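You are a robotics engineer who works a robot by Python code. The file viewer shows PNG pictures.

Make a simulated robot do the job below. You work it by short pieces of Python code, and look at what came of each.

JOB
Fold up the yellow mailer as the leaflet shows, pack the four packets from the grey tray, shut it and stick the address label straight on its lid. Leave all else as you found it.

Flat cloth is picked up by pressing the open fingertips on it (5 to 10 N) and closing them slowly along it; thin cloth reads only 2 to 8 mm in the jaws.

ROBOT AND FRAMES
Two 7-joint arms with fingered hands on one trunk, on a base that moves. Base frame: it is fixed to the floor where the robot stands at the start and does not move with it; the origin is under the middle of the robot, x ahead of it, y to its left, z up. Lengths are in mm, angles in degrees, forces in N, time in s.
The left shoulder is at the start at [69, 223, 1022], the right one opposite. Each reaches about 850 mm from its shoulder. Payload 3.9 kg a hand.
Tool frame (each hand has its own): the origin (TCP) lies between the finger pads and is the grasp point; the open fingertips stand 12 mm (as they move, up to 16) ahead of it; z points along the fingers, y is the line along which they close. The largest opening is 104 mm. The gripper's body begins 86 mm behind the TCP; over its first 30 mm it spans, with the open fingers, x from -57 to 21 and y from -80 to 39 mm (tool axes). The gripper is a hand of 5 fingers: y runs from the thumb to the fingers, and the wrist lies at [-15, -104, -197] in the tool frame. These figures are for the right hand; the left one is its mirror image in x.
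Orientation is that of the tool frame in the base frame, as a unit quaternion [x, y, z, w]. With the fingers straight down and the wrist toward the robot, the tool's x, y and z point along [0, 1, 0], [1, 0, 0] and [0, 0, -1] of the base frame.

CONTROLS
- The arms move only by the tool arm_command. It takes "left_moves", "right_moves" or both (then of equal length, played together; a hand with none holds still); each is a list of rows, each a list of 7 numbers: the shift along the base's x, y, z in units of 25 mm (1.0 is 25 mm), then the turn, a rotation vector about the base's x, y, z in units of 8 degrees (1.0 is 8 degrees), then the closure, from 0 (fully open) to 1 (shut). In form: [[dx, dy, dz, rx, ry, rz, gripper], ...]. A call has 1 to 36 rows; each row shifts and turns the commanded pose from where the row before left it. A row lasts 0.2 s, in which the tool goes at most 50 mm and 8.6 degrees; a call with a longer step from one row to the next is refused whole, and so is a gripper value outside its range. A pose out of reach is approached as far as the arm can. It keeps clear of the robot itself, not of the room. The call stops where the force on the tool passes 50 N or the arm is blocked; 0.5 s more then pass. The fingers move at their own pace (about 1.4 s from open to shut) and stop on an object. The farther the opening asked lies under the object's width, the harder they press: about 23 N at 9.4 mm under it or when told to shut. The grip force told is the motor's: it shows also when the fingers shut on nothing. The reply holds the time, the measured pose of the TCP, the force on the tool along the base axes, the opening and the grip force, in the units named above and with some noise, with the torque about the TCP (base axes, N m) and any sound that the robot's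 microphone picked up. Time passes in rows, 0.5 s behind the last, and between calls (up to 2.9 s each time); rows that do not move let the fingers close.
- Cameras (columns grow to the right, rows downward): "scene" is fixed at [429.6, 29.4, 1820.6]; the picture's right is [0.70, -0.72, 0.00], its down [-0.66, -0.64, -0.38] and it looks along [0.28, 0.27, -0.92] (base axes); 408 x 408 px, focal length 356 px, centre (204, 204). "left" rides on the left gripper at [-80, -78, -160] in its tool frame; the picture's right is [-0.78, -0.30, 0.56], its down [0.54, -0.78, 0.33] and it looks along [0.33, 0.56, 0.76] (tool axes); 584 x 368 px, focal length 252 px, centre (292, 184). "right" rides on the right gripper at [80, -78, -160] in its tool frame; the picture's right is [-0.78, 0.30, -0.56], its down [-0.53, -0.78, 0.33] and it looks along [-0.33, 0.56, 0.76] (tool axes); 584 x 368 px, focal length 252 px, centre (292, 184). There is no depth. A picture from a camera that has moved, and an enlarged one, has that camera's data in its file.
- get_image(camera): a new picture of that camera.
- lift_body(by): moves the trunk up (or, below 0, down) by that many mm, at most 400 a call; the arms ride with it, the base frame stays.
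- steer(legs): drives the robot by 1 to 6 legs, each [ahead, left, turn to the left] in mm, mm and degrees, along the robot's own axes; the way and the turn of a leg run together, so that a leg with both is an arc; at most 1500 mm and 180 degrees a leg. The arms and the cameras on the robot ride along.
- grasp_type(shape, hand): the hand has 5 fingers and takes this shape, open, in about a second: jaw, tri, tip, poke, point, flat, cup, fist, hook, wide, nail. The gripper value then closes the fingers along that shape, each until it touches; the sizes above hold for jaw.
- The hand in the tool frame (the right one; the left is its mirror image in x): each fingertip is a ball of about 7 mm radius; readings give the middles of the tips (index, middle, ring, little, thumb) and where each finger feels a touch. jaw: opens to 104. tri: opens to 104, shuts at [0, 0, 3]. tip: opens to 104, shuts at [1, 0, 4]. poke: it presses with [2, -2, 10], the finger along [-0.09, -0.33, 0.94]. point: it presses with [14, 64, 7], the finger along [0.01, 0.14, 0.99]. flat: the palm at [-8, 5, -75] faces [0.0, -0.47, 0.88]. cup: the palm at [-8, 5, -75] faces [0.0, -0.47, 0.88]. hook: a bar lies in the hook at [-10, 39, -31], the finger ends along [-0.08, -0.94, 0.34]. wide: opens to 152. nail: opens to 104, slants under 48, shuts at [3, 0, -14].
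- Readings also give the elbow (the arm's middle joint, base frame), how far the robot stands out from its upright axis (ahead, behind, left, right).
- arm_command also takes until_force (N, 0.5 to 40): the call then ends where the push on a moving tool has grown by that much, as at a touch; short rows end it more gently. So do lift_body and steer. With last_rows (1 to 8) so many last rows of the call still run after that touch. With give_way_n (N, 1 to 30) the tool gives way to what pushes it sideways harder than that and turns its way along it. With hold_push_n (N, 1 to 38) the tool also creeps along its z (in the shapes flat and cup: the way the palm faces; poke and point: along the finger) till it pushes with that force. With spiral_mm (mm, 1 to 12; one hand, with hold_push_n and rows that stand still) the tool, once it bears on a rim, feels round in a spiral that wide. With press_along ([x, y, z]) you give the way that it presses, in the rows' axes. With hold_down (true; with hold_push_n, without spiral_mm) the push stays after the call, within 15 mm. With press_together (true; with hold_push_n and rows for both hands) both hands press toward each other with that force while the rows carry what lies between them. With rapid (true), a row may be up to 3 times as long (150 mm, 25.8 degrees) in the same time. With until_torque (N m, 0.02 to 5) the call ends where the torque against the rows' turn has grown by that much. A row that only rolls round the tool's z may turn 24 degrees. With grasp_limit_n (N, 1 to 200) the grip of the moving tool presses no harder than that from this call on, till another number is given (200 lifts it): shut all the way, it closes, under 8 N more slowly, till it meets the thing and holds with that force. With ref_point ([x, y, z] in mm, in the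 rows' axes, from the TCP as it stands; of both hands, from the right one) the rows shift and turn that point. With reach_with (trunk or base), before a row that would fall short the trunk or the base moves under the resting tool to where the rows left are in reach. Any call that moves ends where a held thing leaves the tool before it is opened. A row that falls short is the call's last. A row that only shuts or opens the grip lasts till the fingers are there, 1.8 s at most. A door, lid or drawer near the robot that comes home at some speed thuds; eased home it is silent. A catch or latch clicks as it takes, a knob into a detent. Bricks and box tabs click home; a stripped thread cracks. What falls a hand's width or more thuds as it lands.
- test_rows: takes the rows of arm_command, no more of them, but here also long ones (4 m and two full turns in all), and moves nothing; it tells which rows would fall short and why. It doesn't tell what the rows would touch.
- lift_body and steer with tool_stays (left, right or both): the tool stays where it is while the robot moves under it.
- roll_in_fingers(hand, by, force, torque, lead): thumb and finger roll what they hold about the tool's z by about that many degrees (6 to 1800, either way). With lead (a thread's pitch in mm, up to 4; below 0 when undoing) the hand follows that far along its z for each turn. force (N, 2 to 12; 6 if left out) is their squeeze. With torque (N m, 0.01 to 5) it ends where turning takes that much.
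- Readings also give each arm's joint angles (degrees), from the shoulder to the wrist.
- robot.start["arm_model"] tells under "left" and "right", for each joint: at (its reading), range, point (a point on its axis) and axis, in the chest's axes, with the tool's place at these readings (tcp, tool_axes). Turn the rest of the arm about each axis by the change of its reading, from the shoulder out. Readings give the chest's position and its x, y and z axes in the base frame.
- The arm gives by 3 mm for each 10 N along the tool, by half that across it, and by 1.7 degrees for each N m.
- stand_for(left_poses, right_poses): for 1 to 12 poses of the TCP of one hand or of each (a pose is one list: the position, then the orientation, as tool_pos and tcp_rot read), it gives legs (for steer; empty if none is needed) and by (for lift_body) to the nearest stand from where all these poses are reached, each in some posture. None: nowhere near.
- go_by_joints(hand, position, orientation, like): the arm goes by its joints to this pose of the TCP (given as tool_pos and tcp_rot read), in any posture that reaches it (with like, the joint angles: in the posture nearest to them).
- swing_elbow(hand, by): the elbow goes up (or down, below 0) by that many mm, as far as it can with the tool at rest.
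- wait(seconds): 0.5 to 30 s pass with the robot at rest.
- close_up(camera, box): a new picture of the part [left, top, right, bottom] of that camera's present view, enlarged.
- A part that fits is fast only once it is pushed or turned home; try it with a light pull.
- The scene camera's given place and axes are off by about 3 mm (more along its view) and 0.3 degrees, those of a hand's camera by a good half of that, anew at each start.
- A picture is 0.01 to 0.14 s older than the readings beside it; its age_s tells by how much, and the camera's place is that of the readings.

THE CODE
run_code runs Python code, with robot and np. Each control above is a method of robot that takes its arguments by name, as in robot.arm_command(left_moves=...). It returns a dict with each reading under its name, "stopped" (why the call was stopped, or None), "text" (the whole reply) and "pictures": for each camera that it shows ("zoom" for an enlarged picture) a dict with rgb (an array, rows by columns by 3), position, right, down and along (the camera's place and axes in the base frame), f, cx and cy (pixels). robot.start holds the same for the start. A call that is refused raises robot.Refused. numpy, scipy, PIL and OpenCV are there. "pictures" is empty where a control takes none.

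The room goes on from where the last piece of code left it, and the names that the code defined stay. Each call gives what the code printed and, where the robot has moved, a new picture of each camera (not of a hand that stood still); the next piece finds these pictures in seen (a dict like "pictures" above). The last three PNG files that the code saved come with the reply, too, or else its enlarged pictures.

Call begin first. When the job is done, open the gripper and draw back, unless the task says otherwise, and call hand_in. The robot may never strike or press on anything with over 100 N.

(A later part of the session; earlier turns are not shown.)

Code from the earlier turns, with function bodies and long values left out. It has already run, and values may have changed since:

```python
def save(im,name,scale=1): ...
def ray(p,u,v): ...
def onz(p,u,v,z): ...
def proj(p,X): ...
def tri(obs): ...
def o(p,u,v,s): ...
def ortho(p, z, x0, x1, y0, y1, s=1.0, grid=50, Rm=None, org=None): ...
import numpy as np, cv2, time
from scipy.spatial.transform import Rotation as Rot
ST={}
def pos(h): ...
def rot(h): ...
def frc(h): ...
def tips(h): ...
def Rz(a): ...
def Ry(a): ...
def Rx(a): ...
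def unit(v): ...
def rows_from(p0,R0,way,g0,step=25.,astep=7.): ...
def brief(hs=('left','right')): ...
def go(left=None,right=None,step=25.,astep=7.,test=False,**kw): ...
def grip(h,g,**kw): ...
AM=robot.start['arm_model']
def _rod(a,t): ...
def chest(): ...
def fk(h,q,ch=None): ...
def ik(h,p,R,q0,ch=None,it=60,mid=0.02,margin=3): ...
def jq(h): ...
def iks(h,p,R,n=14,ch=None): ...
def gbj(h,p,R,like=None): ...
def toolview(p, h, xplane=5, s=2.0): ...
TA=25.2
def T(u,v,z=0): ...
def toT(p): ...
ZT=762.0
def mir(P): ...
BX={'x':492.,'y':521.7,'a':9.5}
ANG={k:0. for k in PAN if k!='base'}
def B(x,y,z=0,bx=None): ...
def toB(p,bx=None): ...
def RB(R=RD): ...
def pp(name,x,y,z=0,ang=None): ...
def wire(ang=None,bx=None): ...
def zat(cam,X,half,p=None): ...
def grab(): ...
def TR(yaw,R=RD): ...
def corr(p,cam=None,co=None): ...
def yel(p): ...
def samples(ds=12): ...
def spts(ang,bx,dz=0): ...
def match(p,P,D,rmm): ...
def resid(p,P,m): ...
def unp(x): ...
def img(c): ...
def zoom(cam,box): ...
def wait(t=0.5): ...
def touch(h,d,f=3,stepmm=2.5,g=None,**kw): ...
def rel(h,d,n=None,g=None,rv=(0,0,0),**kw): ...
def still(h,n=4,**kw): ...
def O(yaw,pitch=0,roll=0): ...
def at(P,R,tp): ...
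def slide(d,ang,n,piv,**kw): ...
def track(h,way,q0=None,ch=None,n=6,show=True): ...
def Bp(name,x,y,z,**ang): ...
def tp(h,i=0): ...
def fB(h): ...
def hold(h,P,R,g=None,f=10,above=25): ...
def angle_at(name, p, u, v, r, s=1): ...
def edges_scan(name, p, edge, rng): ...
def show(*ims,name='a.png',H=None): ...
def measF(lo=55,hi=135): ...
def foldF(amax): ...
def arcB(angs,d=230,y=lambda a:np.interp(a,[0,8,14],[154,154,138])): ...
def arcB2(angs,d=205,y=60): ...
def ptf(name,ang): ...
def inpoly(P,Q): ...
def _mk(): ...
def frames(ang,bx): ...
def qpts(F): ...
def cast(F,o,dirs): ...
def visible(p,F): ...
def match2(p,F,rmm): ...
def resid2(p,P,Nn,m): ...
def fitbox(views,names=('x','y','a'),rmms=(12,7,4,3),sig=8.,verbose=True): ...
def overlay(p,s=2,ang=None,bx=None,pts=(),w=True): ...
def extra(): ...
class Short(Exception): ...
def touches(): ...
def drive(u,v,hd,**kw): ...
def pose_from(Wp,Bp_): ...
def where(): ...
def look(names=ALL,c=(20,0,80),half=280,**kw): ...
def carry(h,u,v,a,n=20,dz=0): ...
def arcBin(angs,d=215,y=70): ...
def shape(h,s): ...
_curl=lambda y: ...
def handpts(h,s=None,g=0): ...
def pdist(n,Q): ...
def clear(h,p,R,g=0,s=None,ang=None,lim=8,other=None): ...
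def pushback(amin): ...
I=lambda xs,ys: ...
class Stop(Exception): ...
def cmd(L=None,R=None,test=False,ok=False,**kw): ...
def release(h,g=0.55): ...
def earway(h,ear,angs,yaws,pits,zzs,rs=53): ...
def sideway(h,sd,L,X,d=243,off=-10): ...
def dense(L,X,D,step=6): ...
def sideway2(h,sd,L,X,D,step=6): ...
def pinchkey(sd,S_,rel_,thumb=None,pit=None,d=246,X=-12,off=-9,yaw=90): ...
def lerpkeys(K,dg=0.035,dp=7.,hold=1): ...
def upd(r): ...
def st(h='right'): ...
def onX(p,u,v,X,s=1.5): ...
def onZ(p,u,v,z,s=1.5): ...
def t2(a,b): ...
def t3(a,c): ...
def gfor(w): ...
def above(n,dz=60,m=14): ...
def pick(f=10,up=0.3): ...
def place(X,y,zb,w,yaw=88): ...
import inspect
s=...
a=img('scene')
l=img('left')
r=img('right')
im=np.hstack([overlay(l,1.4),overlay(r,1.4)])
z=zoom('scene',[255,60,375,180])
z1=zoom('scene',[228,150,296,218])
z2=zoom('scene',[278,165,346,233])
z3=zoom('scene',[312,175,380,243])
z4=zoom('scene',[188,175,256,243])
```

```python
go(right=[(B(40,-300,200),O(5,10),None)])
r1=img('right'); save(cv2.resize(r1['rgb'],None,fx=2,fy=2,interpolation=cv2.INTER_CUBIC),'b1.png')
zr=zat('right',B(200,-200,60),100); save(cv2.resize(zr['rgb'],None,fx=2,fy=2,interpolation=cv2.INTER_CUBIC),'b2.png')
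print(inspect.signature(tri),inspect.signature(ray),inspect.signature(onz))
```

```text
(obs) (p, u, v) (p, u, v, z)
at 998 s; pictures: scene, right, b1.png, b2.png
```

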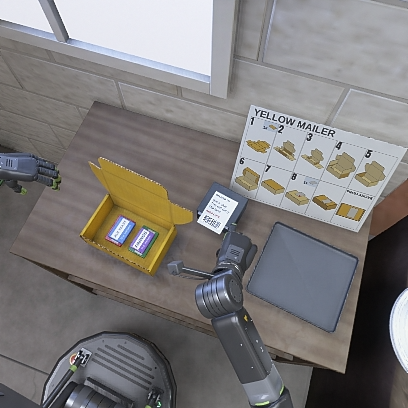

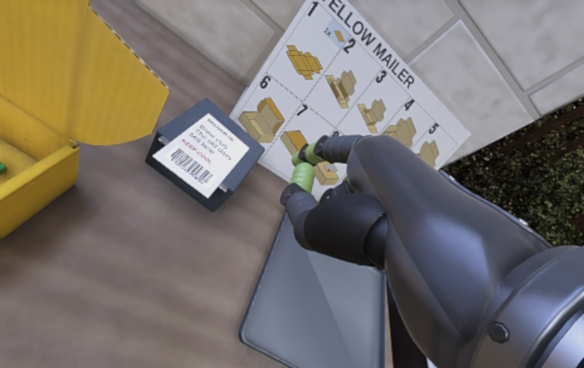

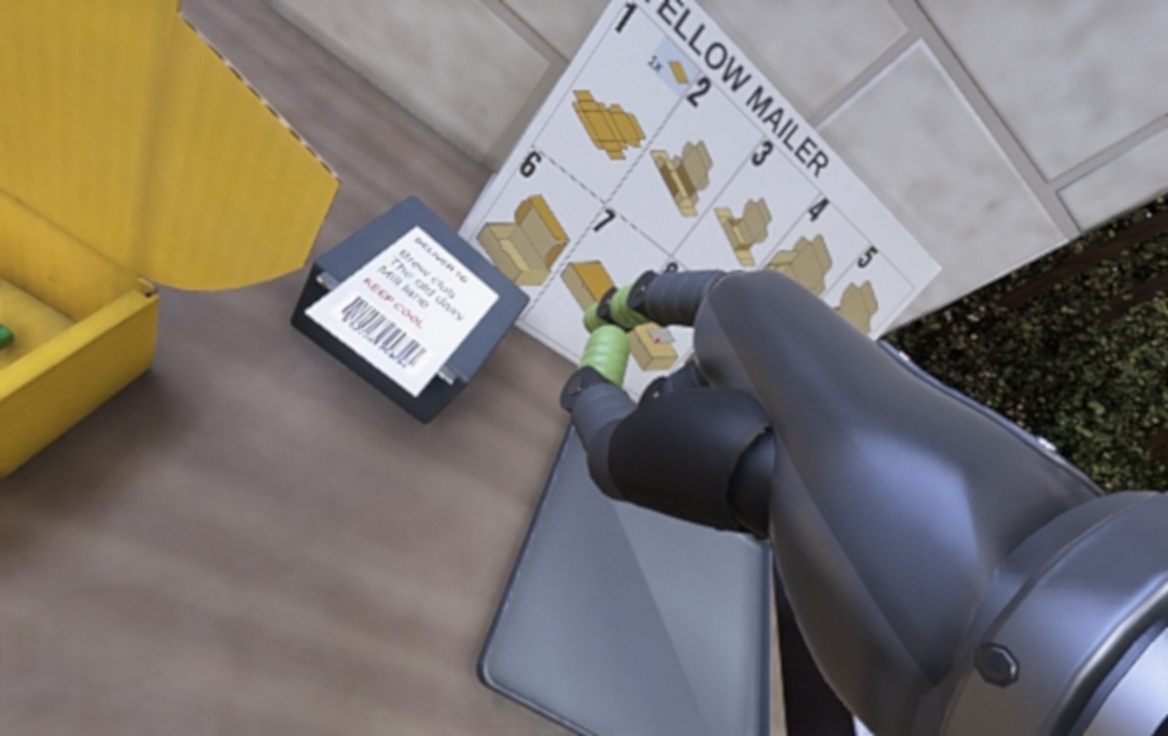

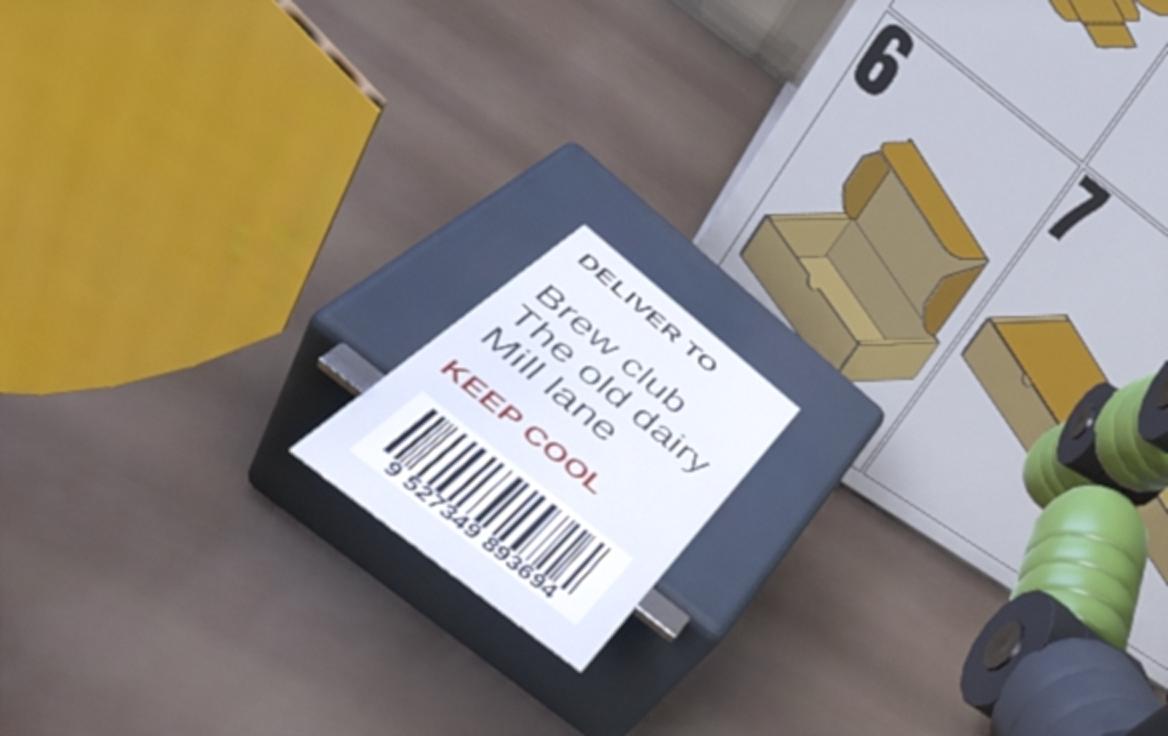

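```python
def tri2(obs):
    A=np.zeros((3,3));b=np.zeros(3);L=[]
    for p,u,v in obs:
        o,d=ray(p,u,v); d=unit(d); M=np.eye(3)-np.outer(d,d); A+=M;b+=M@o;L.append((o,M))
    X=np.linalg.solve(A,b); return X,[round(float(np.linalg.norm(M@(X-o))),1) for o,M in L]
pts={'LBL':((338,194),(585,224)),'LBR':((605,332),(800,409)),'LFR':((382,712),(583,671)),'LFL':((108,562),(289,451)),
'dBL':((320,80),(572,142)),'dBR':((725,288),(885,415)),'dFR':((522,640),(718,640)),'dFL':((104,415),(310,320)),'barL':((118,459),(319,359)),'barR':((473,653),(673,636))}
DP={}
for k,(a_,b_) in pts.items():
    X,e=tri2([(z4,a_[0]/2,a_[1]/2),(zr,b_[0]/2,b_[1]/2)]); DP[k]=X; print(k,X.round(1),toB(X).round(1),toT(X).round(1),e)
print(np.linalg.norm(DP['LBL']-DP['LBR']),np.linalg.norm(DP['LFL']-DP['LFR']),np.linalg.norm(DP['LBL']-DP['LFL']),np.linalg.norm(DP['LBR']-DP['LFR']))
```

```text
LBL [783.  313.9 838. ] [ 227.3 -176.1   76. ] [ 365.3 -546.6  838. ] [0.3, 0.3]
LBR [801.9 240.4 836.9] [ 223.6 -251.9   74.9] [ 351.1 -621.2  836.9] [0.2, 0.2]
LFR [690.5 213.  837.9] [ 109.  -245.    75.9] [ 238.7 -598.6  837.9] [0.0, 0.0]
LFL [672.6 287.2 836.6] [ 113.9 -168.8   74.6] [ 254.  -523.8  836.6] [0.1, 0.1]
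dBL [804.7 340.7 833.8] [ 256.  -157.    71.8] [ 396.3 -531.7  833.8] [0.1, 0.1]
dBR [833.  227.  833.5] [ 249.2 -273.9   71.5] [ 373.5 -646.6  833.5] [0.7, 0.7]
dFR [728.7 201.4 833.2] [ 142.  -267.4   71.2] [ 268.3 -625.3  833.2] [0.4, 0.4]
dFL [700.8 316.1 832. ] [ 149.5 -149.6   70. ] [ 291.9 -509.6  832. ] [0.3, 0.3]
barL [693.9 304.8 835.1] [ 139.5 -158.3   73.1] [ 280.8 -516.9  835.1] [0.0, 0.0]
barR [717.5 208.  835.1] [ 133.3 -257.9   73.1] [ 261.  -614.7  835.1] [0.2, 0.2]
75.87701547122664 76.4352522234145 113.62923148488456 114.73539420461806
at 998 s; pictures: none, as the robot has not moved
```

```python
DC=(DP['dBL']+DP['dBR']+DP['dFR']+DP['dFL'])/4; DA=13.7
def dispd(W):
    Q=Rz(-DA).apply(W-[DC[0],DC[1],0]); out=[]
    for lo,hi in (([-58,-62,760],[58,62,838]),([-90,-40,834],[0,40,838])):
        out.append(np.linalg.norm(np.maximum(0,np.maximum(np.array(lo)-Q,Q-np.array(hi))),axis=1))
    return np.minimum(*out)
def clr(h,p,R,g=0,s=None,ang=None,lim=8,other=None):
    t=clear(h,p,R,g,s,ang,lim,other); P,Rr,N=handpts(h,s,g or 0); d=dispd(R.apply(P)+p)-Rr
    return t+(' DISP/%s:%d'%(N[d.argmin()],d.min()) if d.min()<25 else '')
print(Rz(-DA).apply(np.array([DP[k] for k in DP])-[DC[0],DC[1],0]).round(1))
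HL=(B(14,44,12),O(-90,0.8),0.28)
print('hold',clr('left',*HL))
def flapway(h,nm,L,Xf=205,off=-9.5,**an0):
    s=1 if nm[1]=='L' else -1; t=tp(h,0); W=[]
    for a,r,yaw,pit in L:
        an={nm:a,**an0}; R=O(-s*yaw,pit); W.append((at(Bp(nm,Xf,s*(105.5+r),off,**an),R,t),R,0,an))
    return W
L=[(-30,48,95,40),(-8,48,95,40),(15,48,95,40),(40,48,92,40),(65,48,85,40),(90,48,75,40),(110,48,65,40),(128,48,55,40)]
W=flapway('right','DR',L,B=88)
for w in W: print(toB(w[0]).round(),w[3],clr('right',w[0],w[1],0,ang=w[3],other=HL))
pre=(W[0][0]+Rz(BX['a']).apply([0,-45,15]),W[0][1],0)
print(clr('right',*pre))
track('right',[pre]+W)
track('left',[(HL[0]+[0,0,130],HL[1]),HL]);
```

```text
[[ 25.8  37.6 838. ]
 [ 26.8 -38.3 836.9]
 [-87.9 -38.6 837.9]
 [-87.8  37.8 836.6]
 [ 53.2  58.4 833.8]
 [ 53.8 -58.7 833.5]
 [-53.6 -58.9 833.2]
 [-53.5  59.2 832. ]
 [-62.9  49.8 835.1]
 [-62.9 -49.9 835.1]]
hold base/thumb3:0 base/middle3:0 base/index3:1 table/thumb3:3 base/ring3:4
[ 127. -190.   90.] {'DR': -30, 'B': 88} DR/index2:-6 DR/index3:-2 DR/index1:4
[ 111. -199.   90.] {'DR': -8, 'B': 88} DR/index2:0 DR/index3:1
[  92. -202.   91.] {'DR': 15, 'B': 88} DR/index3:0 DR/index2:3
[  69. -196.   91.] {'DR': 40, 'B': 88} DR/index3:0 DR/index2:5
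[  47. -184.   91.] {'DR': 65, 'B': 88} DR/index3:-1 DR/index2:7
[  30. -166.   91.] {'DR': 90, 'B': 88} DR/index3:-1 DR/index2:7
[  21. -148.   91.] {'DR': 110, 'B': 88} DR/index3:-1 DR/index2:7
[  17. -131.   91.] {'DR': 128, 'B': 88} DR/index3:-1 DR/index2:7

   ([80, 14, -22, 5, 100, -103, -106], np.float64(51.1), 1050)
   ([79, 9, -17, 5, 94, -99, -108], np.float64(267.9), 1048)
   ([71, 11, -5, 17, 84, -98, -100], np.float64(83.6), 1002)
   ([78, 11, -2, 5, 78, -99, -109], np.float64(104.0), 1039)
   ([59, 16, -15, 40, 99, -94, -89], np.float64(1.1), 945)
   ([47, 22, -18, 62, 104, -81, -78], np.float64(0.0), 902)
   ([37, 24, -18, 80, 99, -67, -67], np.float64(0.0), 872)
   ([31, 26, -20, 93, 90, -53, -55], np.float64(0.0), 858)
   ([29, 31, -29, 102, 76, -37, -36], np.float64(0.0), 862)
   ([-63, 144, 56, 77, 150, -53, -74], np.float64(63.2), 1210)
   ([-63, 144, 48, 77, 157, -41, -86], np.float64(178.5), 1208)
at 998 s; pictures: none, as the robot has not moved
```

```python
print(np.array(AM['left']['range']).round().tolist(), np.array(AM['right']['range']).round().tolist())
def chat(u,v,hd,dz=0):
    x,y,h=ST['robot x, y, heading']; cp,cR=chest(); Q=Rz(TA+hd-h); o=T(u,v); 
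    return Q.apply(cp-[x,y,0])+[o[0],o[1],dz],Q.as_matrix()@cR
def marg(h,q):
    rg=np.array(AM[h]['range']); return float(np.minimum(q-rg[:,0],rg[:,1]-q).min())
for q in iks('left',HL[0],HL[1]): print('L',q.round(),marg('left',q),fk('left',q)[2][3].round())
for (u,v,hd) in [(-362,-352,-6.4),(-345,-400,0),(-345,-450,5),(-345,-450,15),(-345,-500,15),(-345,-400,15)]:
    ch=chat(u,v,hd); print(u,v,hd)
    for q in iks('left',HL[0],HL[1],n=6,ch=ch): print('  L',q.round(),round(marg('left',q)),fk('left',q,ch)[2][3].round())
    for q in iks('right',W[0][0],W[0][1],n=6,ch=ch): print('  R',q.round(),round(marg('right',q)),fk('right',q,ch)[2][3].round())
```

```text
[[-66.0, 170.0], [-23.0, 147.0], [-147.0, 147.0], [2.0, 144.0], [-164.0, 164.0], [-115.0, 115.0], [-172.0, 172.0]] [[-66.0, 170.0], [-23.0, 147.0], [-147.0, 147.0], [2.0, 144.0], [-164.0, 164.0], [-115.0, 115.0], [-172.0, 172.0]]
L [ 76.  33. -85.  69. -68.  61. 113.] 54.34607918929956 [ 208.  642. 1028.]
L [ 61.  28. -55.  69.  90. -76. -64.] 39.23607825614813 [197. 614. 960.]
-362 -352 -6.4
  L [ 76.  33. -85.  69. -68.  61. 113.] 54 [ 209.  642. 1028.]
  L [ 61.  28. -55.  69.  90. -76. -64.] 39 [197. 615. 960.]
-345 -400 0
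  L [ 77.  30. -85.  68. -67.  64. 108.] 51 [ 203.  613. 1027.]
  L [ 62.  26. -57.  68.  91. -78. -69.] 37 [194. 587. 963.]
  R [ 64.  15. -12.  29.  94. -94. -94.] 21 [494.   2. 969.]
  R [ 72.  25. -68.  29. -32.  83.  79.] 27 [ 514.  -32. 1007.]
  R [ 87.   2. 130.  29. 125. 104.  59.] 11 [ 506.   72. 1057.]
-345 -450 5
  L [ 77.  27. -85.  60. -65.  69. 100.] 46 [ 199.  566. 1028.]
  L [ 64.  23. -57.  60.  93. -82. -76.] 33 [195. 542. 970.]
  R [ 54.  20. -15.  47. 101. -87. -85.] 28 [510. -44. 930.]
  R [ 69.  34. -69.  47. -29.  70.  83.] 45 [548. -93. 999.]
  R [ 93.  -2. 137.  47. 119. 104.  50.] 10 [ 525.   89. 1093.]
-345 -450 15
  L [ 79.   8. -85.  42. -65.  75.  92.] 31 [ 204.  516. 1027.]
  L [ 70.   5. -57.  42.  89. -85. -85.] 28 [203. 496. 987.]
  R [ 59.  51. -61.  62. -29.  64.  85.] 51 [ 568. -118.  996.]
-345 -500 15
  L [ 79.  12. -84.  39. -64.  79.  87.] 35 [ 211.  484. 1029.]
  L [ 70.   8. -55.  39.  89. -88. -91.] 27 [212. 465. 991.]
  R [ 42.  27.  -9.  64. 102. -80. -76.] 35 [535. -82. 897.]
  R [ 64.  49. -69.  64. -25.  57.  85.] 58 [ 595. -142. 1003.]
-345 -400 15
  L [ 78.   4. -85.  42. -66.  73.  97.] 27 [ 200.  541. 1026.]
  L [ 69.   1. -59.  42.  88. -83. -81.] 24 [197. 521. 986.]
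  R [ 59.  55. -62.  57. -25.  70.  81.] 45 [ 546.  -88. 1006.]
at 998 s; pictures: none, as the robot has not moved
```

```python
go(left=[(B(-60,220,200),O(-60,5),None)],right=[(B(0,-300,210),O(40,20),None)])
r_=upd(robot.swing_elbow(hand='left',by=-250)); extra(); brief()
print(ST['left_elbow'])
```

```text
>> left hand out of reach, approached as far as the arm can: row 1
left p [390.1 606.3 962.4] F [0.3 0.  0.4] T [0.01, -0.03, -0.02] w 74.9 gf 0.0 J [-62 108  69 102 123 -55 -41]
right p [601.8 128.2 972.4] F [-0.6  0.3  0.3] T [0.02, 0.01, -0.01] w 0.3 gf 0.2 J [ 61  68 -46 114  81 -48   3]
[6.2, 727.4, 1154.8]
at 1002 s; pictures: scene, right, left
```

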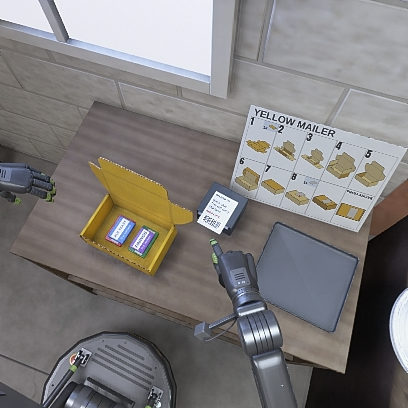

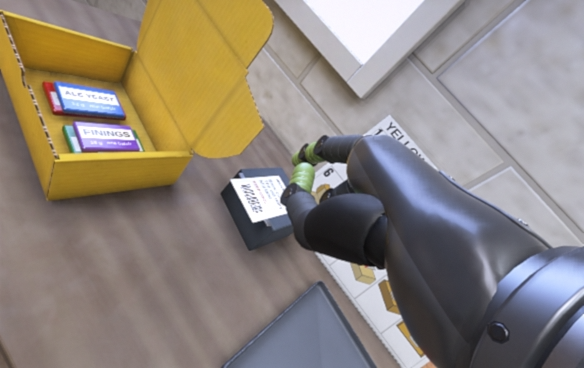

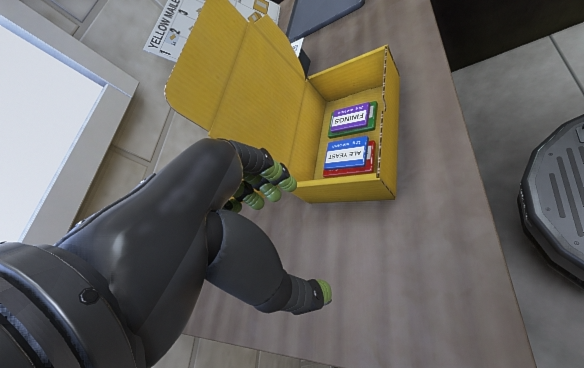

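```python
def jsim(h,q0,q1,ch=None,n=10,g=0):
    for t in np.linspace(0,1,n+1):
        q=q0+(q1-q0)*t; P,Q,pts,_=fk(h,q,ch); print(round(t,1),toB(P).round(),'elb',toB(pts[3]).round(),clr(h,P,Rot.from_matrix(Q),g,lim=40))
PA=B(-150,300,280); RA=O(-50,5)
o_=track('left',[(PA,RA)])
S=iks('left',PA,RA)
for q in S: print(q.round(),marg('left',q))
qa=np.array(o_[0][0],float)
qb,e,a_=ik('left',PA,RA,[61,40,-55,90,90,-70,-50]); print(qb,e,a_)
jsim('left',qa,qb)
```

```text
([10, 86, 21, 109, 116, -79, -29], np.float64(0.0), 1099)
[ 15.  85.  17. 109. 115. -80. -29.] 34.823956917822045
[  2.  87.  28. 109. -63.  77. 150.] 21.832689390402464
[ 15. 124. -17. 109. -21.  50. 117.] 22.606851549029983
[ 141.   -7.  113.  109. -103.  -97. -139.] 15.819226745419655
[ 58.7  92.5 -32.9 109.2 120.9 -72.9 -32.4] 3.639754730461873e-13 2.4084395817224548e-14
0.0 [-151.  301.  282.] elb [-482.  468.  338.] 
0.1 [-149.  298.  282.] elb [-481.  468.  341.] 
0.2 [-148.  296.  283.] elb [-480.  468.  345.] 
0.3 [-148.  295.  283.] elb [-480.  468.  349.] 
0.4 [-147.  294.  283.] elb [-480.  468.  353.] 
0.5 [-147.  294.  283.] elb [-482.  468.  356.] 
0.6 [-147.  294.  283.] elb [-483.  468.  359.] 
0.7 [-148.  295.  282.] elb [-485.  468.  362.] 
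0.8 [-148.  296.  282.] elb [-488.  468.  364.] 
0.9 [-149.  298.  281.] elb [-491.  468.  366.] 
1.0 [-150.  300.  280.] elb [-495.  468.  367.]
at 1002 s; pictures: none, as the robot has not moved
```

```python
go(left=[(PA,RA,None)]); brief(['left'])
gbj('left',PA,RA,like=[75,85,-55,109,115,-70,-35])
go(left=[(B(-100,200,230),O(-60,5),None)]); brief(['left'])
drive(-345,-450,5,tool_stays='both'); brief()
```

```text
left p [ 279.   655.1 1039.5] F [ 0.9  0.  -0.2] T [-0.01, 0.03, 0.01] w 75.0 gf 0.1 J [-45  88  73 110 118 -75 -30]
left p [ 281.   657.2 1039.1] F [ 0.2 -0.9 -2.1] T [-0.07, -0.02, 0.01] w 75.0 gf 0.1 J [-46  88  73 110 118 -75 -31]
left p [360.7 573.6 996.8] F [-0.4 -0.2  0.2] T [-0.01, 0.01, -0.04] w 75.0 gf 0.0 J [-50 105  60 111 123 -54 -35]
robot at [-346. -446.] 5.0
left p [362.  574.3 996.2] F [0.3 0.3 0.2] T [-0.01, 0.0, 0.0] w 75.0 gf 0.2 J [-54 114  59  96 137 -60 -57]
right p [602.7 127.8 974. ] F [-0.3 -0.5  0.4] T [0.02, 0.03, 0.02] w 0.3 gf 0.3 J [ 52  78 -44 133  59 -48  33]
at 1014 s; pictures: scene, left
```

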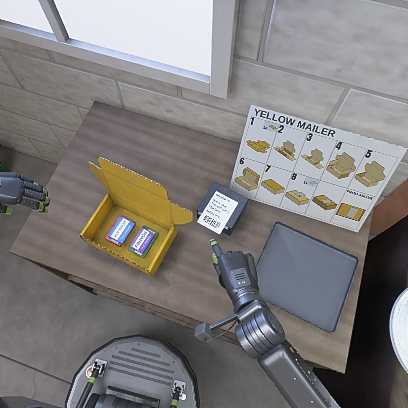

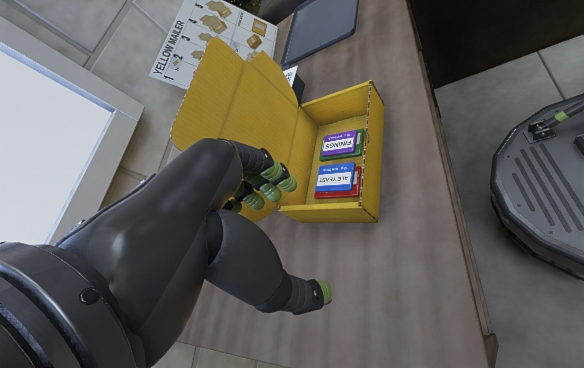

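```python
PB=B(-130,130,200); RB_=O(-70,5)
for q in iks('left',PB,RB_): print(q.round(),marg('left',q))
qb,e,a_=ik('left',PB,RB_,[61,40,-55,90,90,-70,-50]); print(qb,e,a_)
PA=B(-200,220,260); RA=O(-55,5)
qa,e,a_=ik('left',PA,RA,jq('left'),mid=0); print(qa,e,a_)
jsim('left',qa,qb)
```

```text
[-49. 118.  48. 107. 141. -51. -63.] 17.29928634475487
[-33. 131.  22. 107. -14.  44.  96.] 16.19006495293985
[ 87.  67. -76. 107. -61.  67. 132.] 36.82370248983061
[137. -16. 141. 107.  77.  87.  30.] 6.181261792733238
[ 64.  61. -45. 107. 109. -79. -42.] 36.2962565777199
[ 135.  -18.  138.  107. -101.  -90. -151.] 4.516368868050016
[ 64.4  61.8 -46.5 107.2 109.8 -78.2 -42.5] 2.3437142008433856e-13 1.3230893620382251e-14
[-38.2  93.5  56.9 111.7 126.6 -71.  -44.8] 2.7847474288855413e-13 1.557610530101599e-14
0.0 [-200.  220.  260.] elb [-550.  370.  382.] 
0.1 [-206.  236.  252.] elb [-563.  369.  369.] 
0.2 [-209.  245.  242.] elb [-570.  368.  352.] 
0.3 [-209.  247.  231.] elb [-570.  367.  334.] 
0.4 [-204.  242.  220.] elb [-565.  365.  315.] 
0.5 [-196.  231.  210.] elb [-552.  364.  298.] 
0.6 [-184.  215.  202.] elb [-533.  363.  284.] 
0.7 [-170.  195.  198.] elb [-510.  362.  276.] 
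0.8 [-156.  172.  196.] elb [-483.  360.  273.] 
0.9 [-142.  150.  197.] elb [-454.  358.  278.] 
1.0 [-130.  130.  200.] elb [-424.  355.  290.]
at 1014 s; pictures: none, as the robot has not moved
```

```python
go(left=[(PA,RA,None)]); brief(['left'])
gbj('left',PB,RB_,like=qb)
way=[(B(0,44,130),O(-90,0.8),0.28),(HL[0]+[0,0,25],HL[1],0.28)]
track('left',way)
for w in way: print(clr('left',*w,lim=15))
```

```text
left p [ 258.4  565.6 1021.4] F [0.2 0.8 0.5] T [0.0, -0.01, 0.02] w 75.0 gf 0.1 J [-37  94  58 112 126 -72 -43]
left p [351.4 499.8 963.4] F [ 0.3 -0.3 -0.6] T [-0.01, 0.01, 0.01] w 75.0 gf 0.1 J [ 64  61 -43 108 109 -80 -40]
   ([76, 29, -60, 72, 102, -87, -64], np.float64(0.0), 1027)
   ([67, 24, -58, 63, 95, -83, -74], np.float64(0.0), 982)

lid/palm:11 IL/thumb3:12 IL/thumb2:13 B/little3:13 lid/little1:14 B/little2:14
at 1020 s; pictures: scene, left
```

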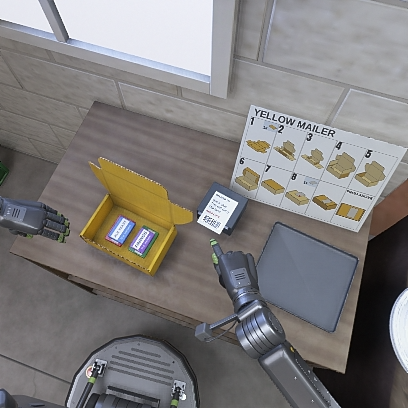

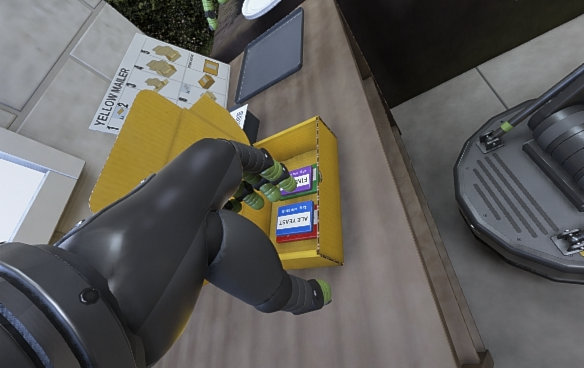

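```python
go(left=[(B(-40,60,170),O(-88,1),0.28),(B(5,44,110),O(-90,0.8),0.28),(HL[0]+[0,0,32],HL[1],0.28)],step=20); st('left')
q=zat('left',B(10,30,10),90); save(overlay(q,1.6,pts=[np.r_[t[:2],ZT+3] for t in tips('left')],w=False),'b1.png')
```

```text
F [ 0.1 -0.  -0.6] w 75.0 gf 0.0 tips [[7.0, -0.1, 37.7], [24.6, -0.9, 38.5], [40.7, -0.9, 42.6], [14.1, 88.9, 37.5]]
at 1024 s; pictures: scene, left, b1.png
```

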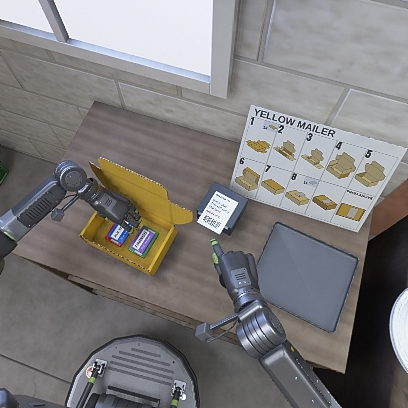

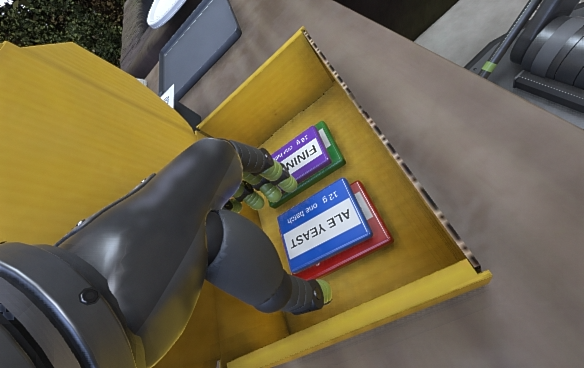

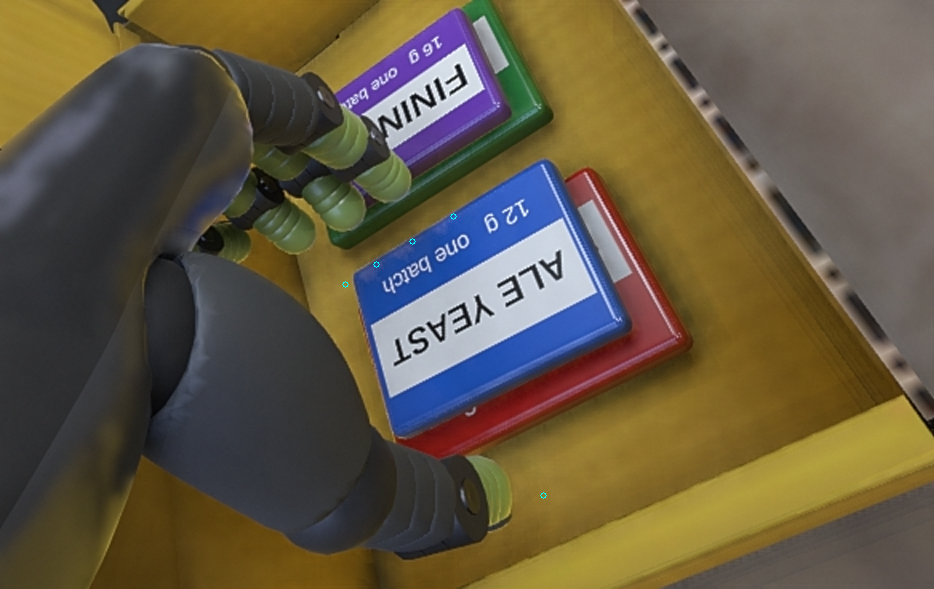

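```python
print([onZ(q,u,v,z,1.6).round(1).tolist() for u,v,z in [(548,160,20),(354,270,20),(552,122,3),(340,250,3),(692,345,5),(630,330,20)]])
```

```text
[[-32.8, 11.6, 20.0], [40.1, 6.8, 20.0], [-36.5, -10.0, 3.0], [53.2, -14.6, 3.0], [-40.1, 72.1, 5.0], [-30.8, 66.0, 20.0]]
at 1024 s; pictures: none, as the robot has not moved
```

```python
HL=(B(14,42.6,12),O(-92,0.8),0.28)
W=flapway('right','DR',L,B=86)
pre=(W[0][0]+Rz(BX['a']).apply([0,-45,15]),W[0][1],0)
mid=(B(60,-300,170),O(75,35),0)
for w in (mid,pre): print(clr('right',*w,lim=20))
track('right',[mid,pre]+W)
go(right=[mid,pre],step=20); brief(['right'])
hold('left',*HL,f=20,above=20); st('left')
```

```text
DR/index3:18
   ([31, 50, -10, 97, 108, -63, -52], np.float64(0.0), 929)
   ([55, 25, -14, 47, 103, -90, -84], np.float64(0.0), 938)
   ([55, 20, -14, 46, 100, -87, -85], np.float64(0.0), 931)
   ([51, 22, -15, 53, 102, -86, -82], np.float64(0.0), 917)
   ([47, 25, -15, 61, 104, -84, -79], np.float64(0.0), 903)
   ([40, 27, -15, 73, 104, -78, -73], np.float64(0.0), 885)
   ([32, 28, -14, 87, 100, -67, -65], np.float64(0.0), 864)
   ([25, 30, -16, 100, 91, -52, -53], np.float64(0.0), 853)
   ([23, 35, -25, 109, 74, -36, -32], np.float64(0.0), 861)
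   ([23, 34, -31, 115, 42, -31, -2], np.float64(0.0), 856)
right p [709.7 230.5 866.8] F [ 0.4 -0.1 -0.7] T [0.03, -0.04, 0.02] w 0.3 gf 0.0 J [ 60  34 -41  48 128 -80 -89]
left p [515.7 458.6 774.5] F [-2.  -1.1 21.4] T [0.46, 0.15, 0.08] w 76.3 gf 0.0 J [ 66  22 -58  60  93 -82 -77]
F [-2.2 -0.5 21.4] w 76.3 gf 0.0 tips [[7.4, -2.4, 8.2], [24.4, -2.9, 9.6], [41.1, -4.1, 13.1], [15.2, 87.5, 8.2]]
at 1032 s; pictures: scene, right, left
```

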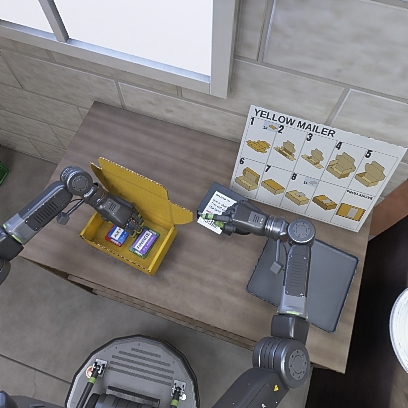

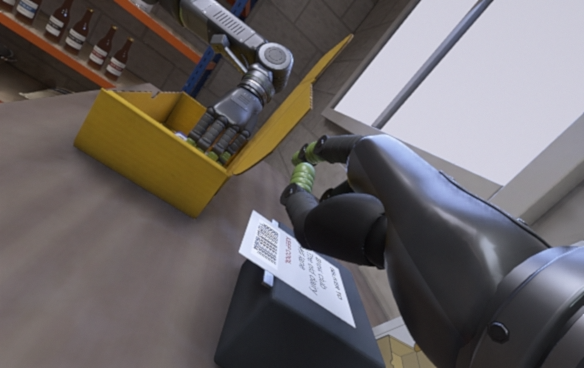

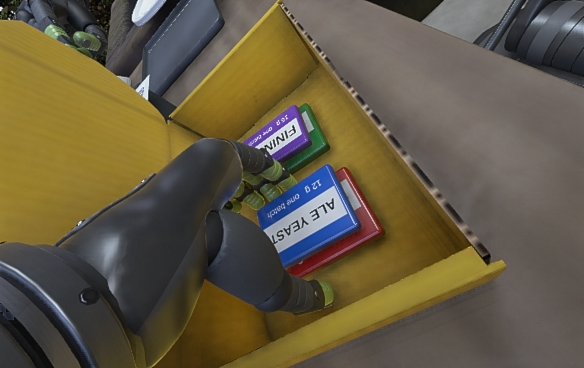

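```python
go(right=[W[0][:3]],step=15); st('right')
for w in W[1:4]:
    r_=go(right=[w[:3]],step=5,until_force=7); print(w[3],fB('right'),fB('left'),r_['stopped'])
    if r_['stopped']: break
V=look(('x','y','a','B','lid','DR','tuck'),half=220) if False else None
ANG['DR']=40; ANG['B']=90
V=look(('x','y','a','B','lid','DR','tuck'),half=220)
```

```text
F [ 0.5 -0.3 -0.4] w 0.3 gf 0.1 tips [[112.9, -141.7, 127.7], [145.6, -230.2, 126.9], [159.5, -234.0, 128.7], [112.9, -184.1, 129.3]]
{'DR': -8, 'B': 86} [ 1.3 -0.3 -0.3] [-0.7  2.3 20.2] None
{'DR': 15, 'B': 86} [1.3 0.3 0.6] [-1.3 -0.8 20.3] None
{'DR': 40, 'B': 86} [ 3.1 -1.2  0.3] [-2.7 -0.9 19.4] None
fit x=512.9(0.2) y=414.0(0.2) a=16.9(0.1) B=82.1(0.7) lid=16.2(1.2) DR=24.1(1.1) tuck=-4.5(1.0) [('scene', 191, 0.7), ('left', 111, 1.5), ('right', 160, 1.4)]
at 1039 s; pictures: scene, right, left, a.png
```

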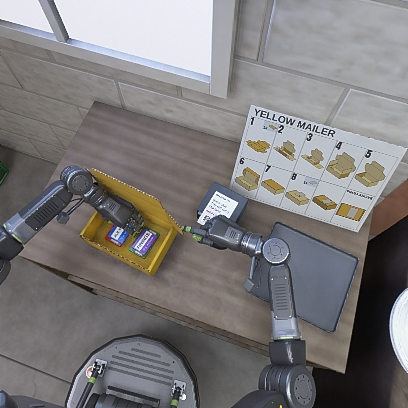

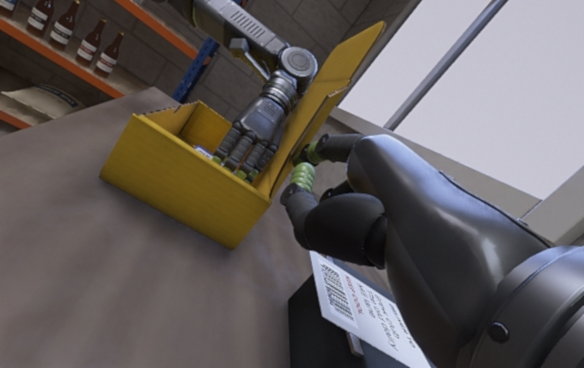

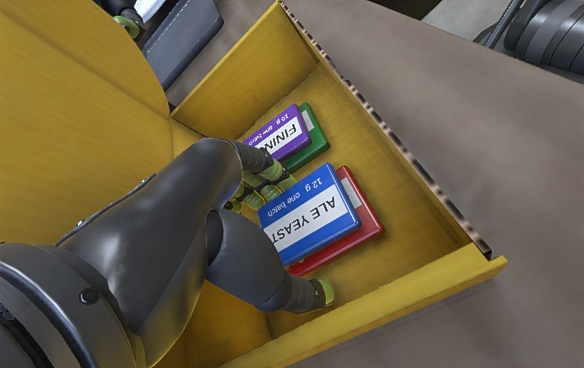

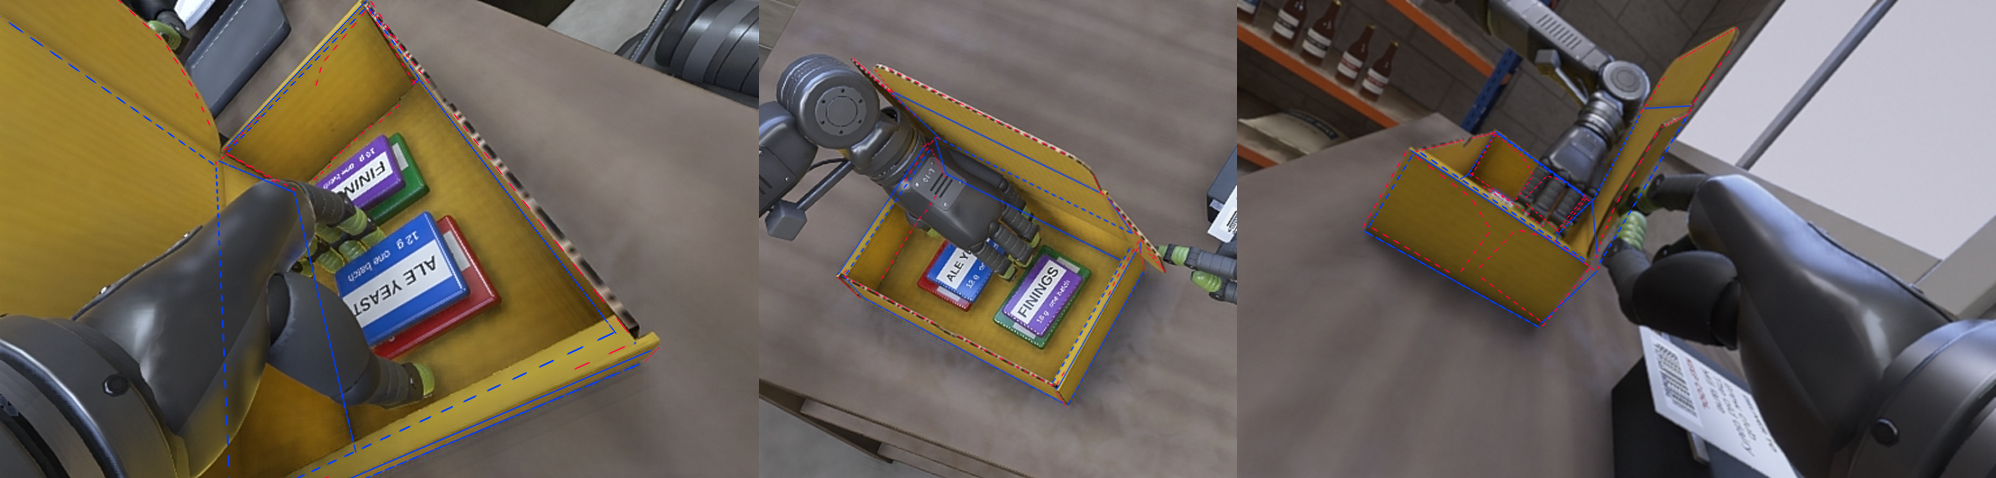

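```python
def inpanel(nm,P,**ang):
    R,t=ptf(nm,{**ANG,**ang}); return R.T@(toB(P)-t)
ANG.update(B=90,lid=7)
V=[zat('scene',B(20,0,80),220),img('left'),img('right')]
fitbox(V,('x','y','a','lid','DR','tuck'))
print(inpanel('DR',tips('right')[0]), inpanel('DR',tips('right')[0],B=82,lid=16,DR=24))
L2=[(38,46,92,40),(52,46,90,40),(66,46,85,40),(80,46,80,40),(95,46,73,40),(110,46,65,40),(120,46,60,40),(130,46,55,40)]
W=flapway('right','DR',L2,Xf=207)
for w in W: print(toB(w[0]).round(),w[3],clr('right',w[0],w[1],0,ang=w[3]))
```

```text
fit x=513.0(0.2) y=414.1(0.2) a=17.2(0.1) lid=4.2(0.2) DR=19.5(1.1) tuck=0.2(0.8) [('scene', 175, 0.8), ('left', 111, 1.4), ('right', 163, 1.2)]
[ 204.2 -150.3   -7.6] [ 206.7 -152.1   -5.5]
[  63. -193.   93.] {'DR': 38} DR/index3:-2 DR/index2:4
[  52. -188.   92.] {'DR': 52} DR/index3:-3 DR/index2:4
[  40. -180.   91.] {'DR': 66} DR/index3:-3 DR/index2:5
[  31. -171.   91.] {'DR': 80} DR/index3:-3 DR/index2:5
[  22. -159.   91.] {'DR': 95} DR/index3:-3 DR/index2:5
[  15. -146.   91.] {'DR': 110} DR/index3:-3 DR/index2:5
[  13. -137.   91.] {'DR': 120} DR/index3:-3 DR/index2:4
[  12. -129.   91.] {'DR': 130} DR/index3:-3 DR/index2:4
at 1039 s; pictures: 1086_zoom.png
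```

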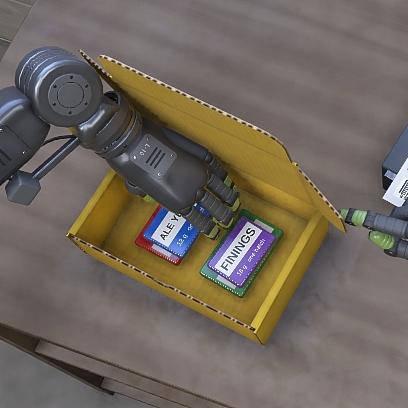

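```python
for w in W[:5]:
    r_=go(right=[w[:3]],step=5,until_force=7); print(w[3],fB('right'),fB('left'),r_['stopped'])
    if r_['stopped']: break
ANG['DR']=w[3]['DR']-8
V=look(('x','y','a','lid','DR','tuck'),half=220); print(inpanel('DR',tips('right')[0]))
```

```text
{'DR': 38} [ 2.7 -1.  -0.6] [-2.3  0.5 18.5] None
{'DR': 52} [ 0.9 -1.8  0.7] [-2.2  0.  19.2] None
{'DR': 66} [ 1.5 -1.9  0.1] [-2.2  0.6 18.4] None
{'DR': 80} [ 0.7 -1.8  0. ] [-2.1  1.1 19.6] None
{'DR': 95} [ 0.1 -1.7  1. ] [-1.9  0.6 19.7] None
fit x=513.3(0.2) y=414.3(0.2) a=16.8(0.1) lid=0.8(0.3) DR=94.7(1.2) tuck=2.2(1.0) [('scene', 177, 0.6), ('left', 108, 1.5), ('right', 180, 1.8)]
[ 206.1 -156.8   -6.9]
at 1044 s; pictures: scene, right, a.png
```

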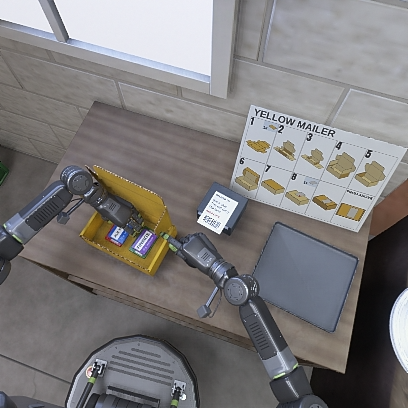

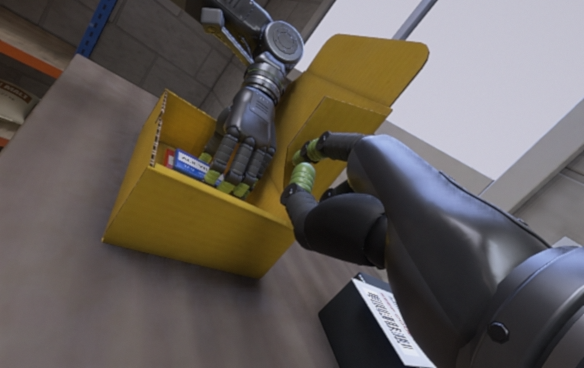

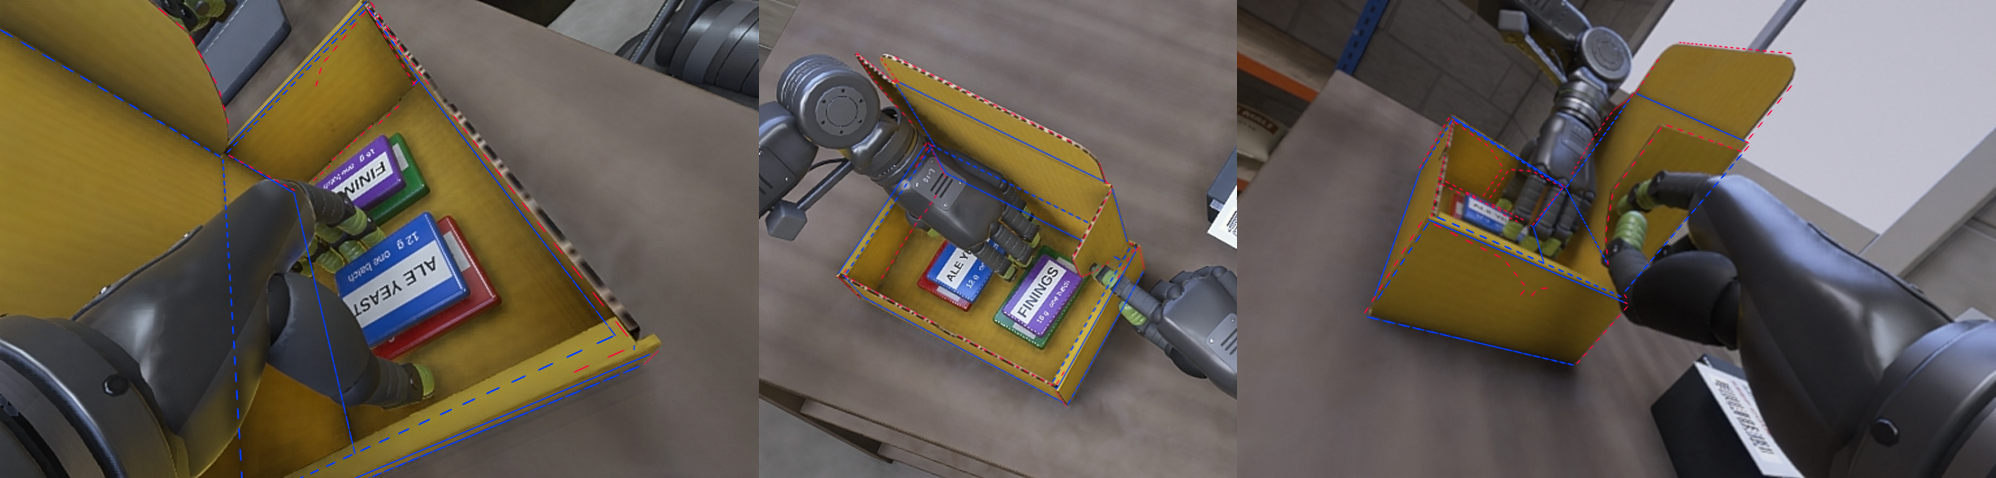

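```python
W=flapway('right','DR',[(105,48,68,40),(115,46,62,40),(125,46,57,40),(134,46,52,40)],Xf=207,off=-9,B=87,lid=0)
for w in W:
    print(clr('right',w[0],w[1],0,ang=w[3]))
    r_=go(right=[w[:3]],step=4,until_force=7); print(w[3],fB('right'),fB('left'),r_['stopped'])
    if r_['stopped']: break
ANG.update(DR=130,B=87,lid=0)
V=look(('x','y','a','lid','DR','tuck'),half=220); print(inpanel('DR',tips('right')[0]))
```

```text
DR/index3:-2 DR/index2:6
{'DR': 105, 'B': 87, 'lid': 0} [-0.3 -0.6  0.1] [-1.   1.2 19.7] None
DR/index3:-2 DR/index2:6
{'DR': 115, 'B': 87, 'lid': 0} [-1.7 -1.1 -0.5] [-1.8  0.3 20. ] None
DR/index3:-2 DR/index2:6
{'DR': 125, 'B': 87, 'lid': 0} [-1.2 -1.4 -0.3] [-0.3  0.9 19. ] None
DR/index3:-2 DR/index2:6
{'DR': 134, 'B': 87, 'lid': 0} [-0.9 -3.3  1. ] [-1.1  0.3 18.6] None
fit x=512.8(0.2) y=414.4(0.2) a=17.1(0.1) lid=-2.3(0.3) DR=129.0(0.9) tuck=1.9(1.0) [('scene', 218, 0.6), ('left', 106, 1.3), ('right', 188, 1.3)]
[ 202.6 -154.    -8.1]
at 1049 s; pictures: scene, right, a.png
```

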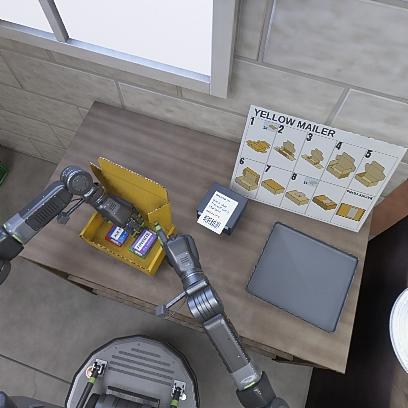

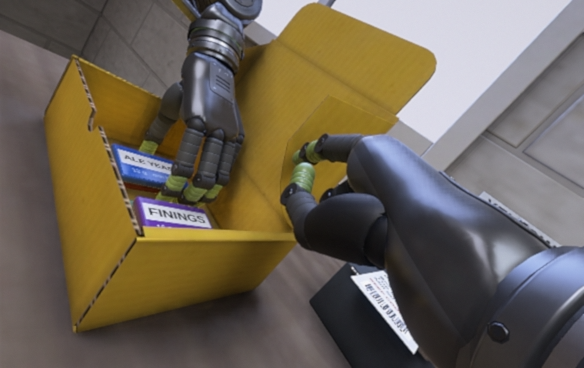

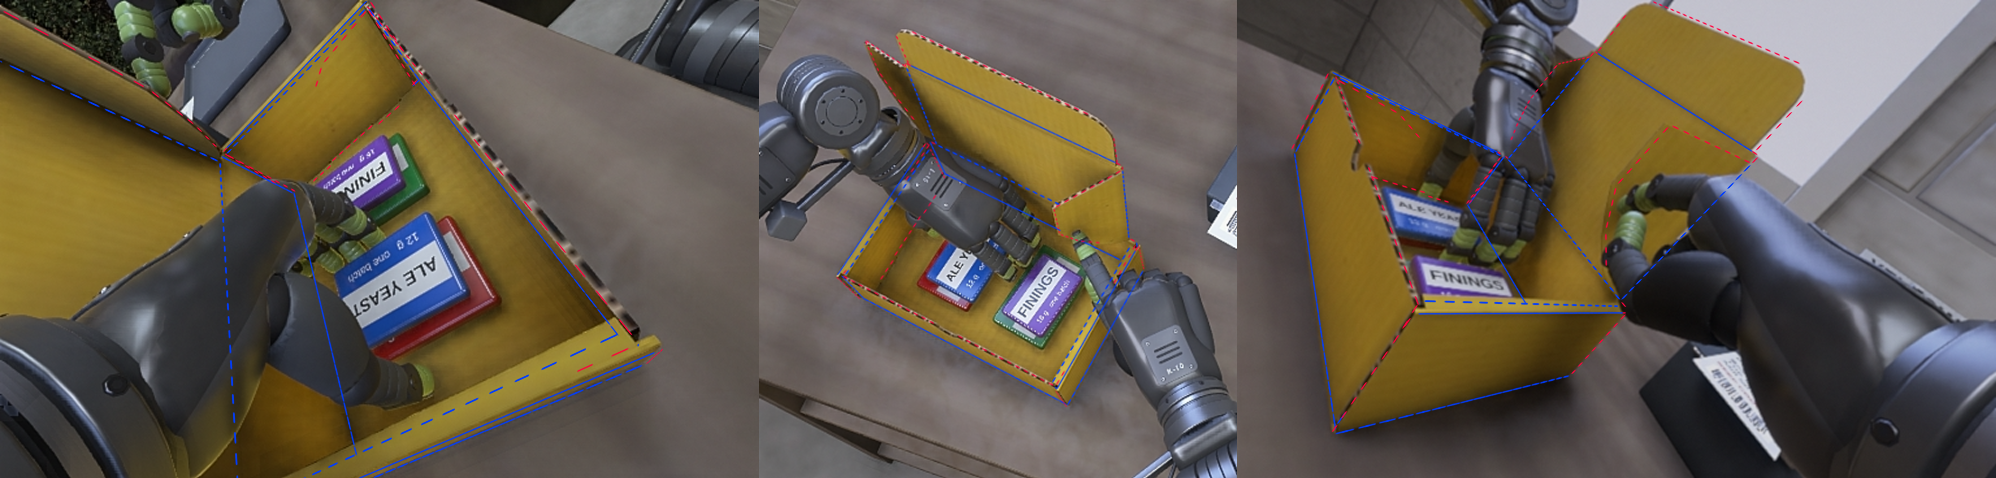

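```python
W2=flapway('right','DR',[(133,46,50,40)],Xf=205,off=-8)
go(right=[W2[0][:3]],step=3,until_force=5); print(fB('right'))
Wb=flapway('right','DR',[(115,46,55,40),(95,46,58,40),(70,48,60,40)],Xf=207)
go(right=[w[:3] for w in Wb]+[(B(-20,-215,130),O(55,30),0)],step=10)
ANG.update(DR=90)
V=look(('x','y','a','lid','DR','tuck'),half=220)
```

```text
[-1.2 -1.  -0.2]
fit x=513.2(0.2) y=414.3(0.2) a=16.9(0.1) lid=-2.3(0.3) DR=92.4(1.1) tuck=0.9(0.9) [('scene', 235, 0.6), ('left', 113, 1.4), ('right', 215, 1.4)]
at 1054 s; pictures: scene, right, a.png
```

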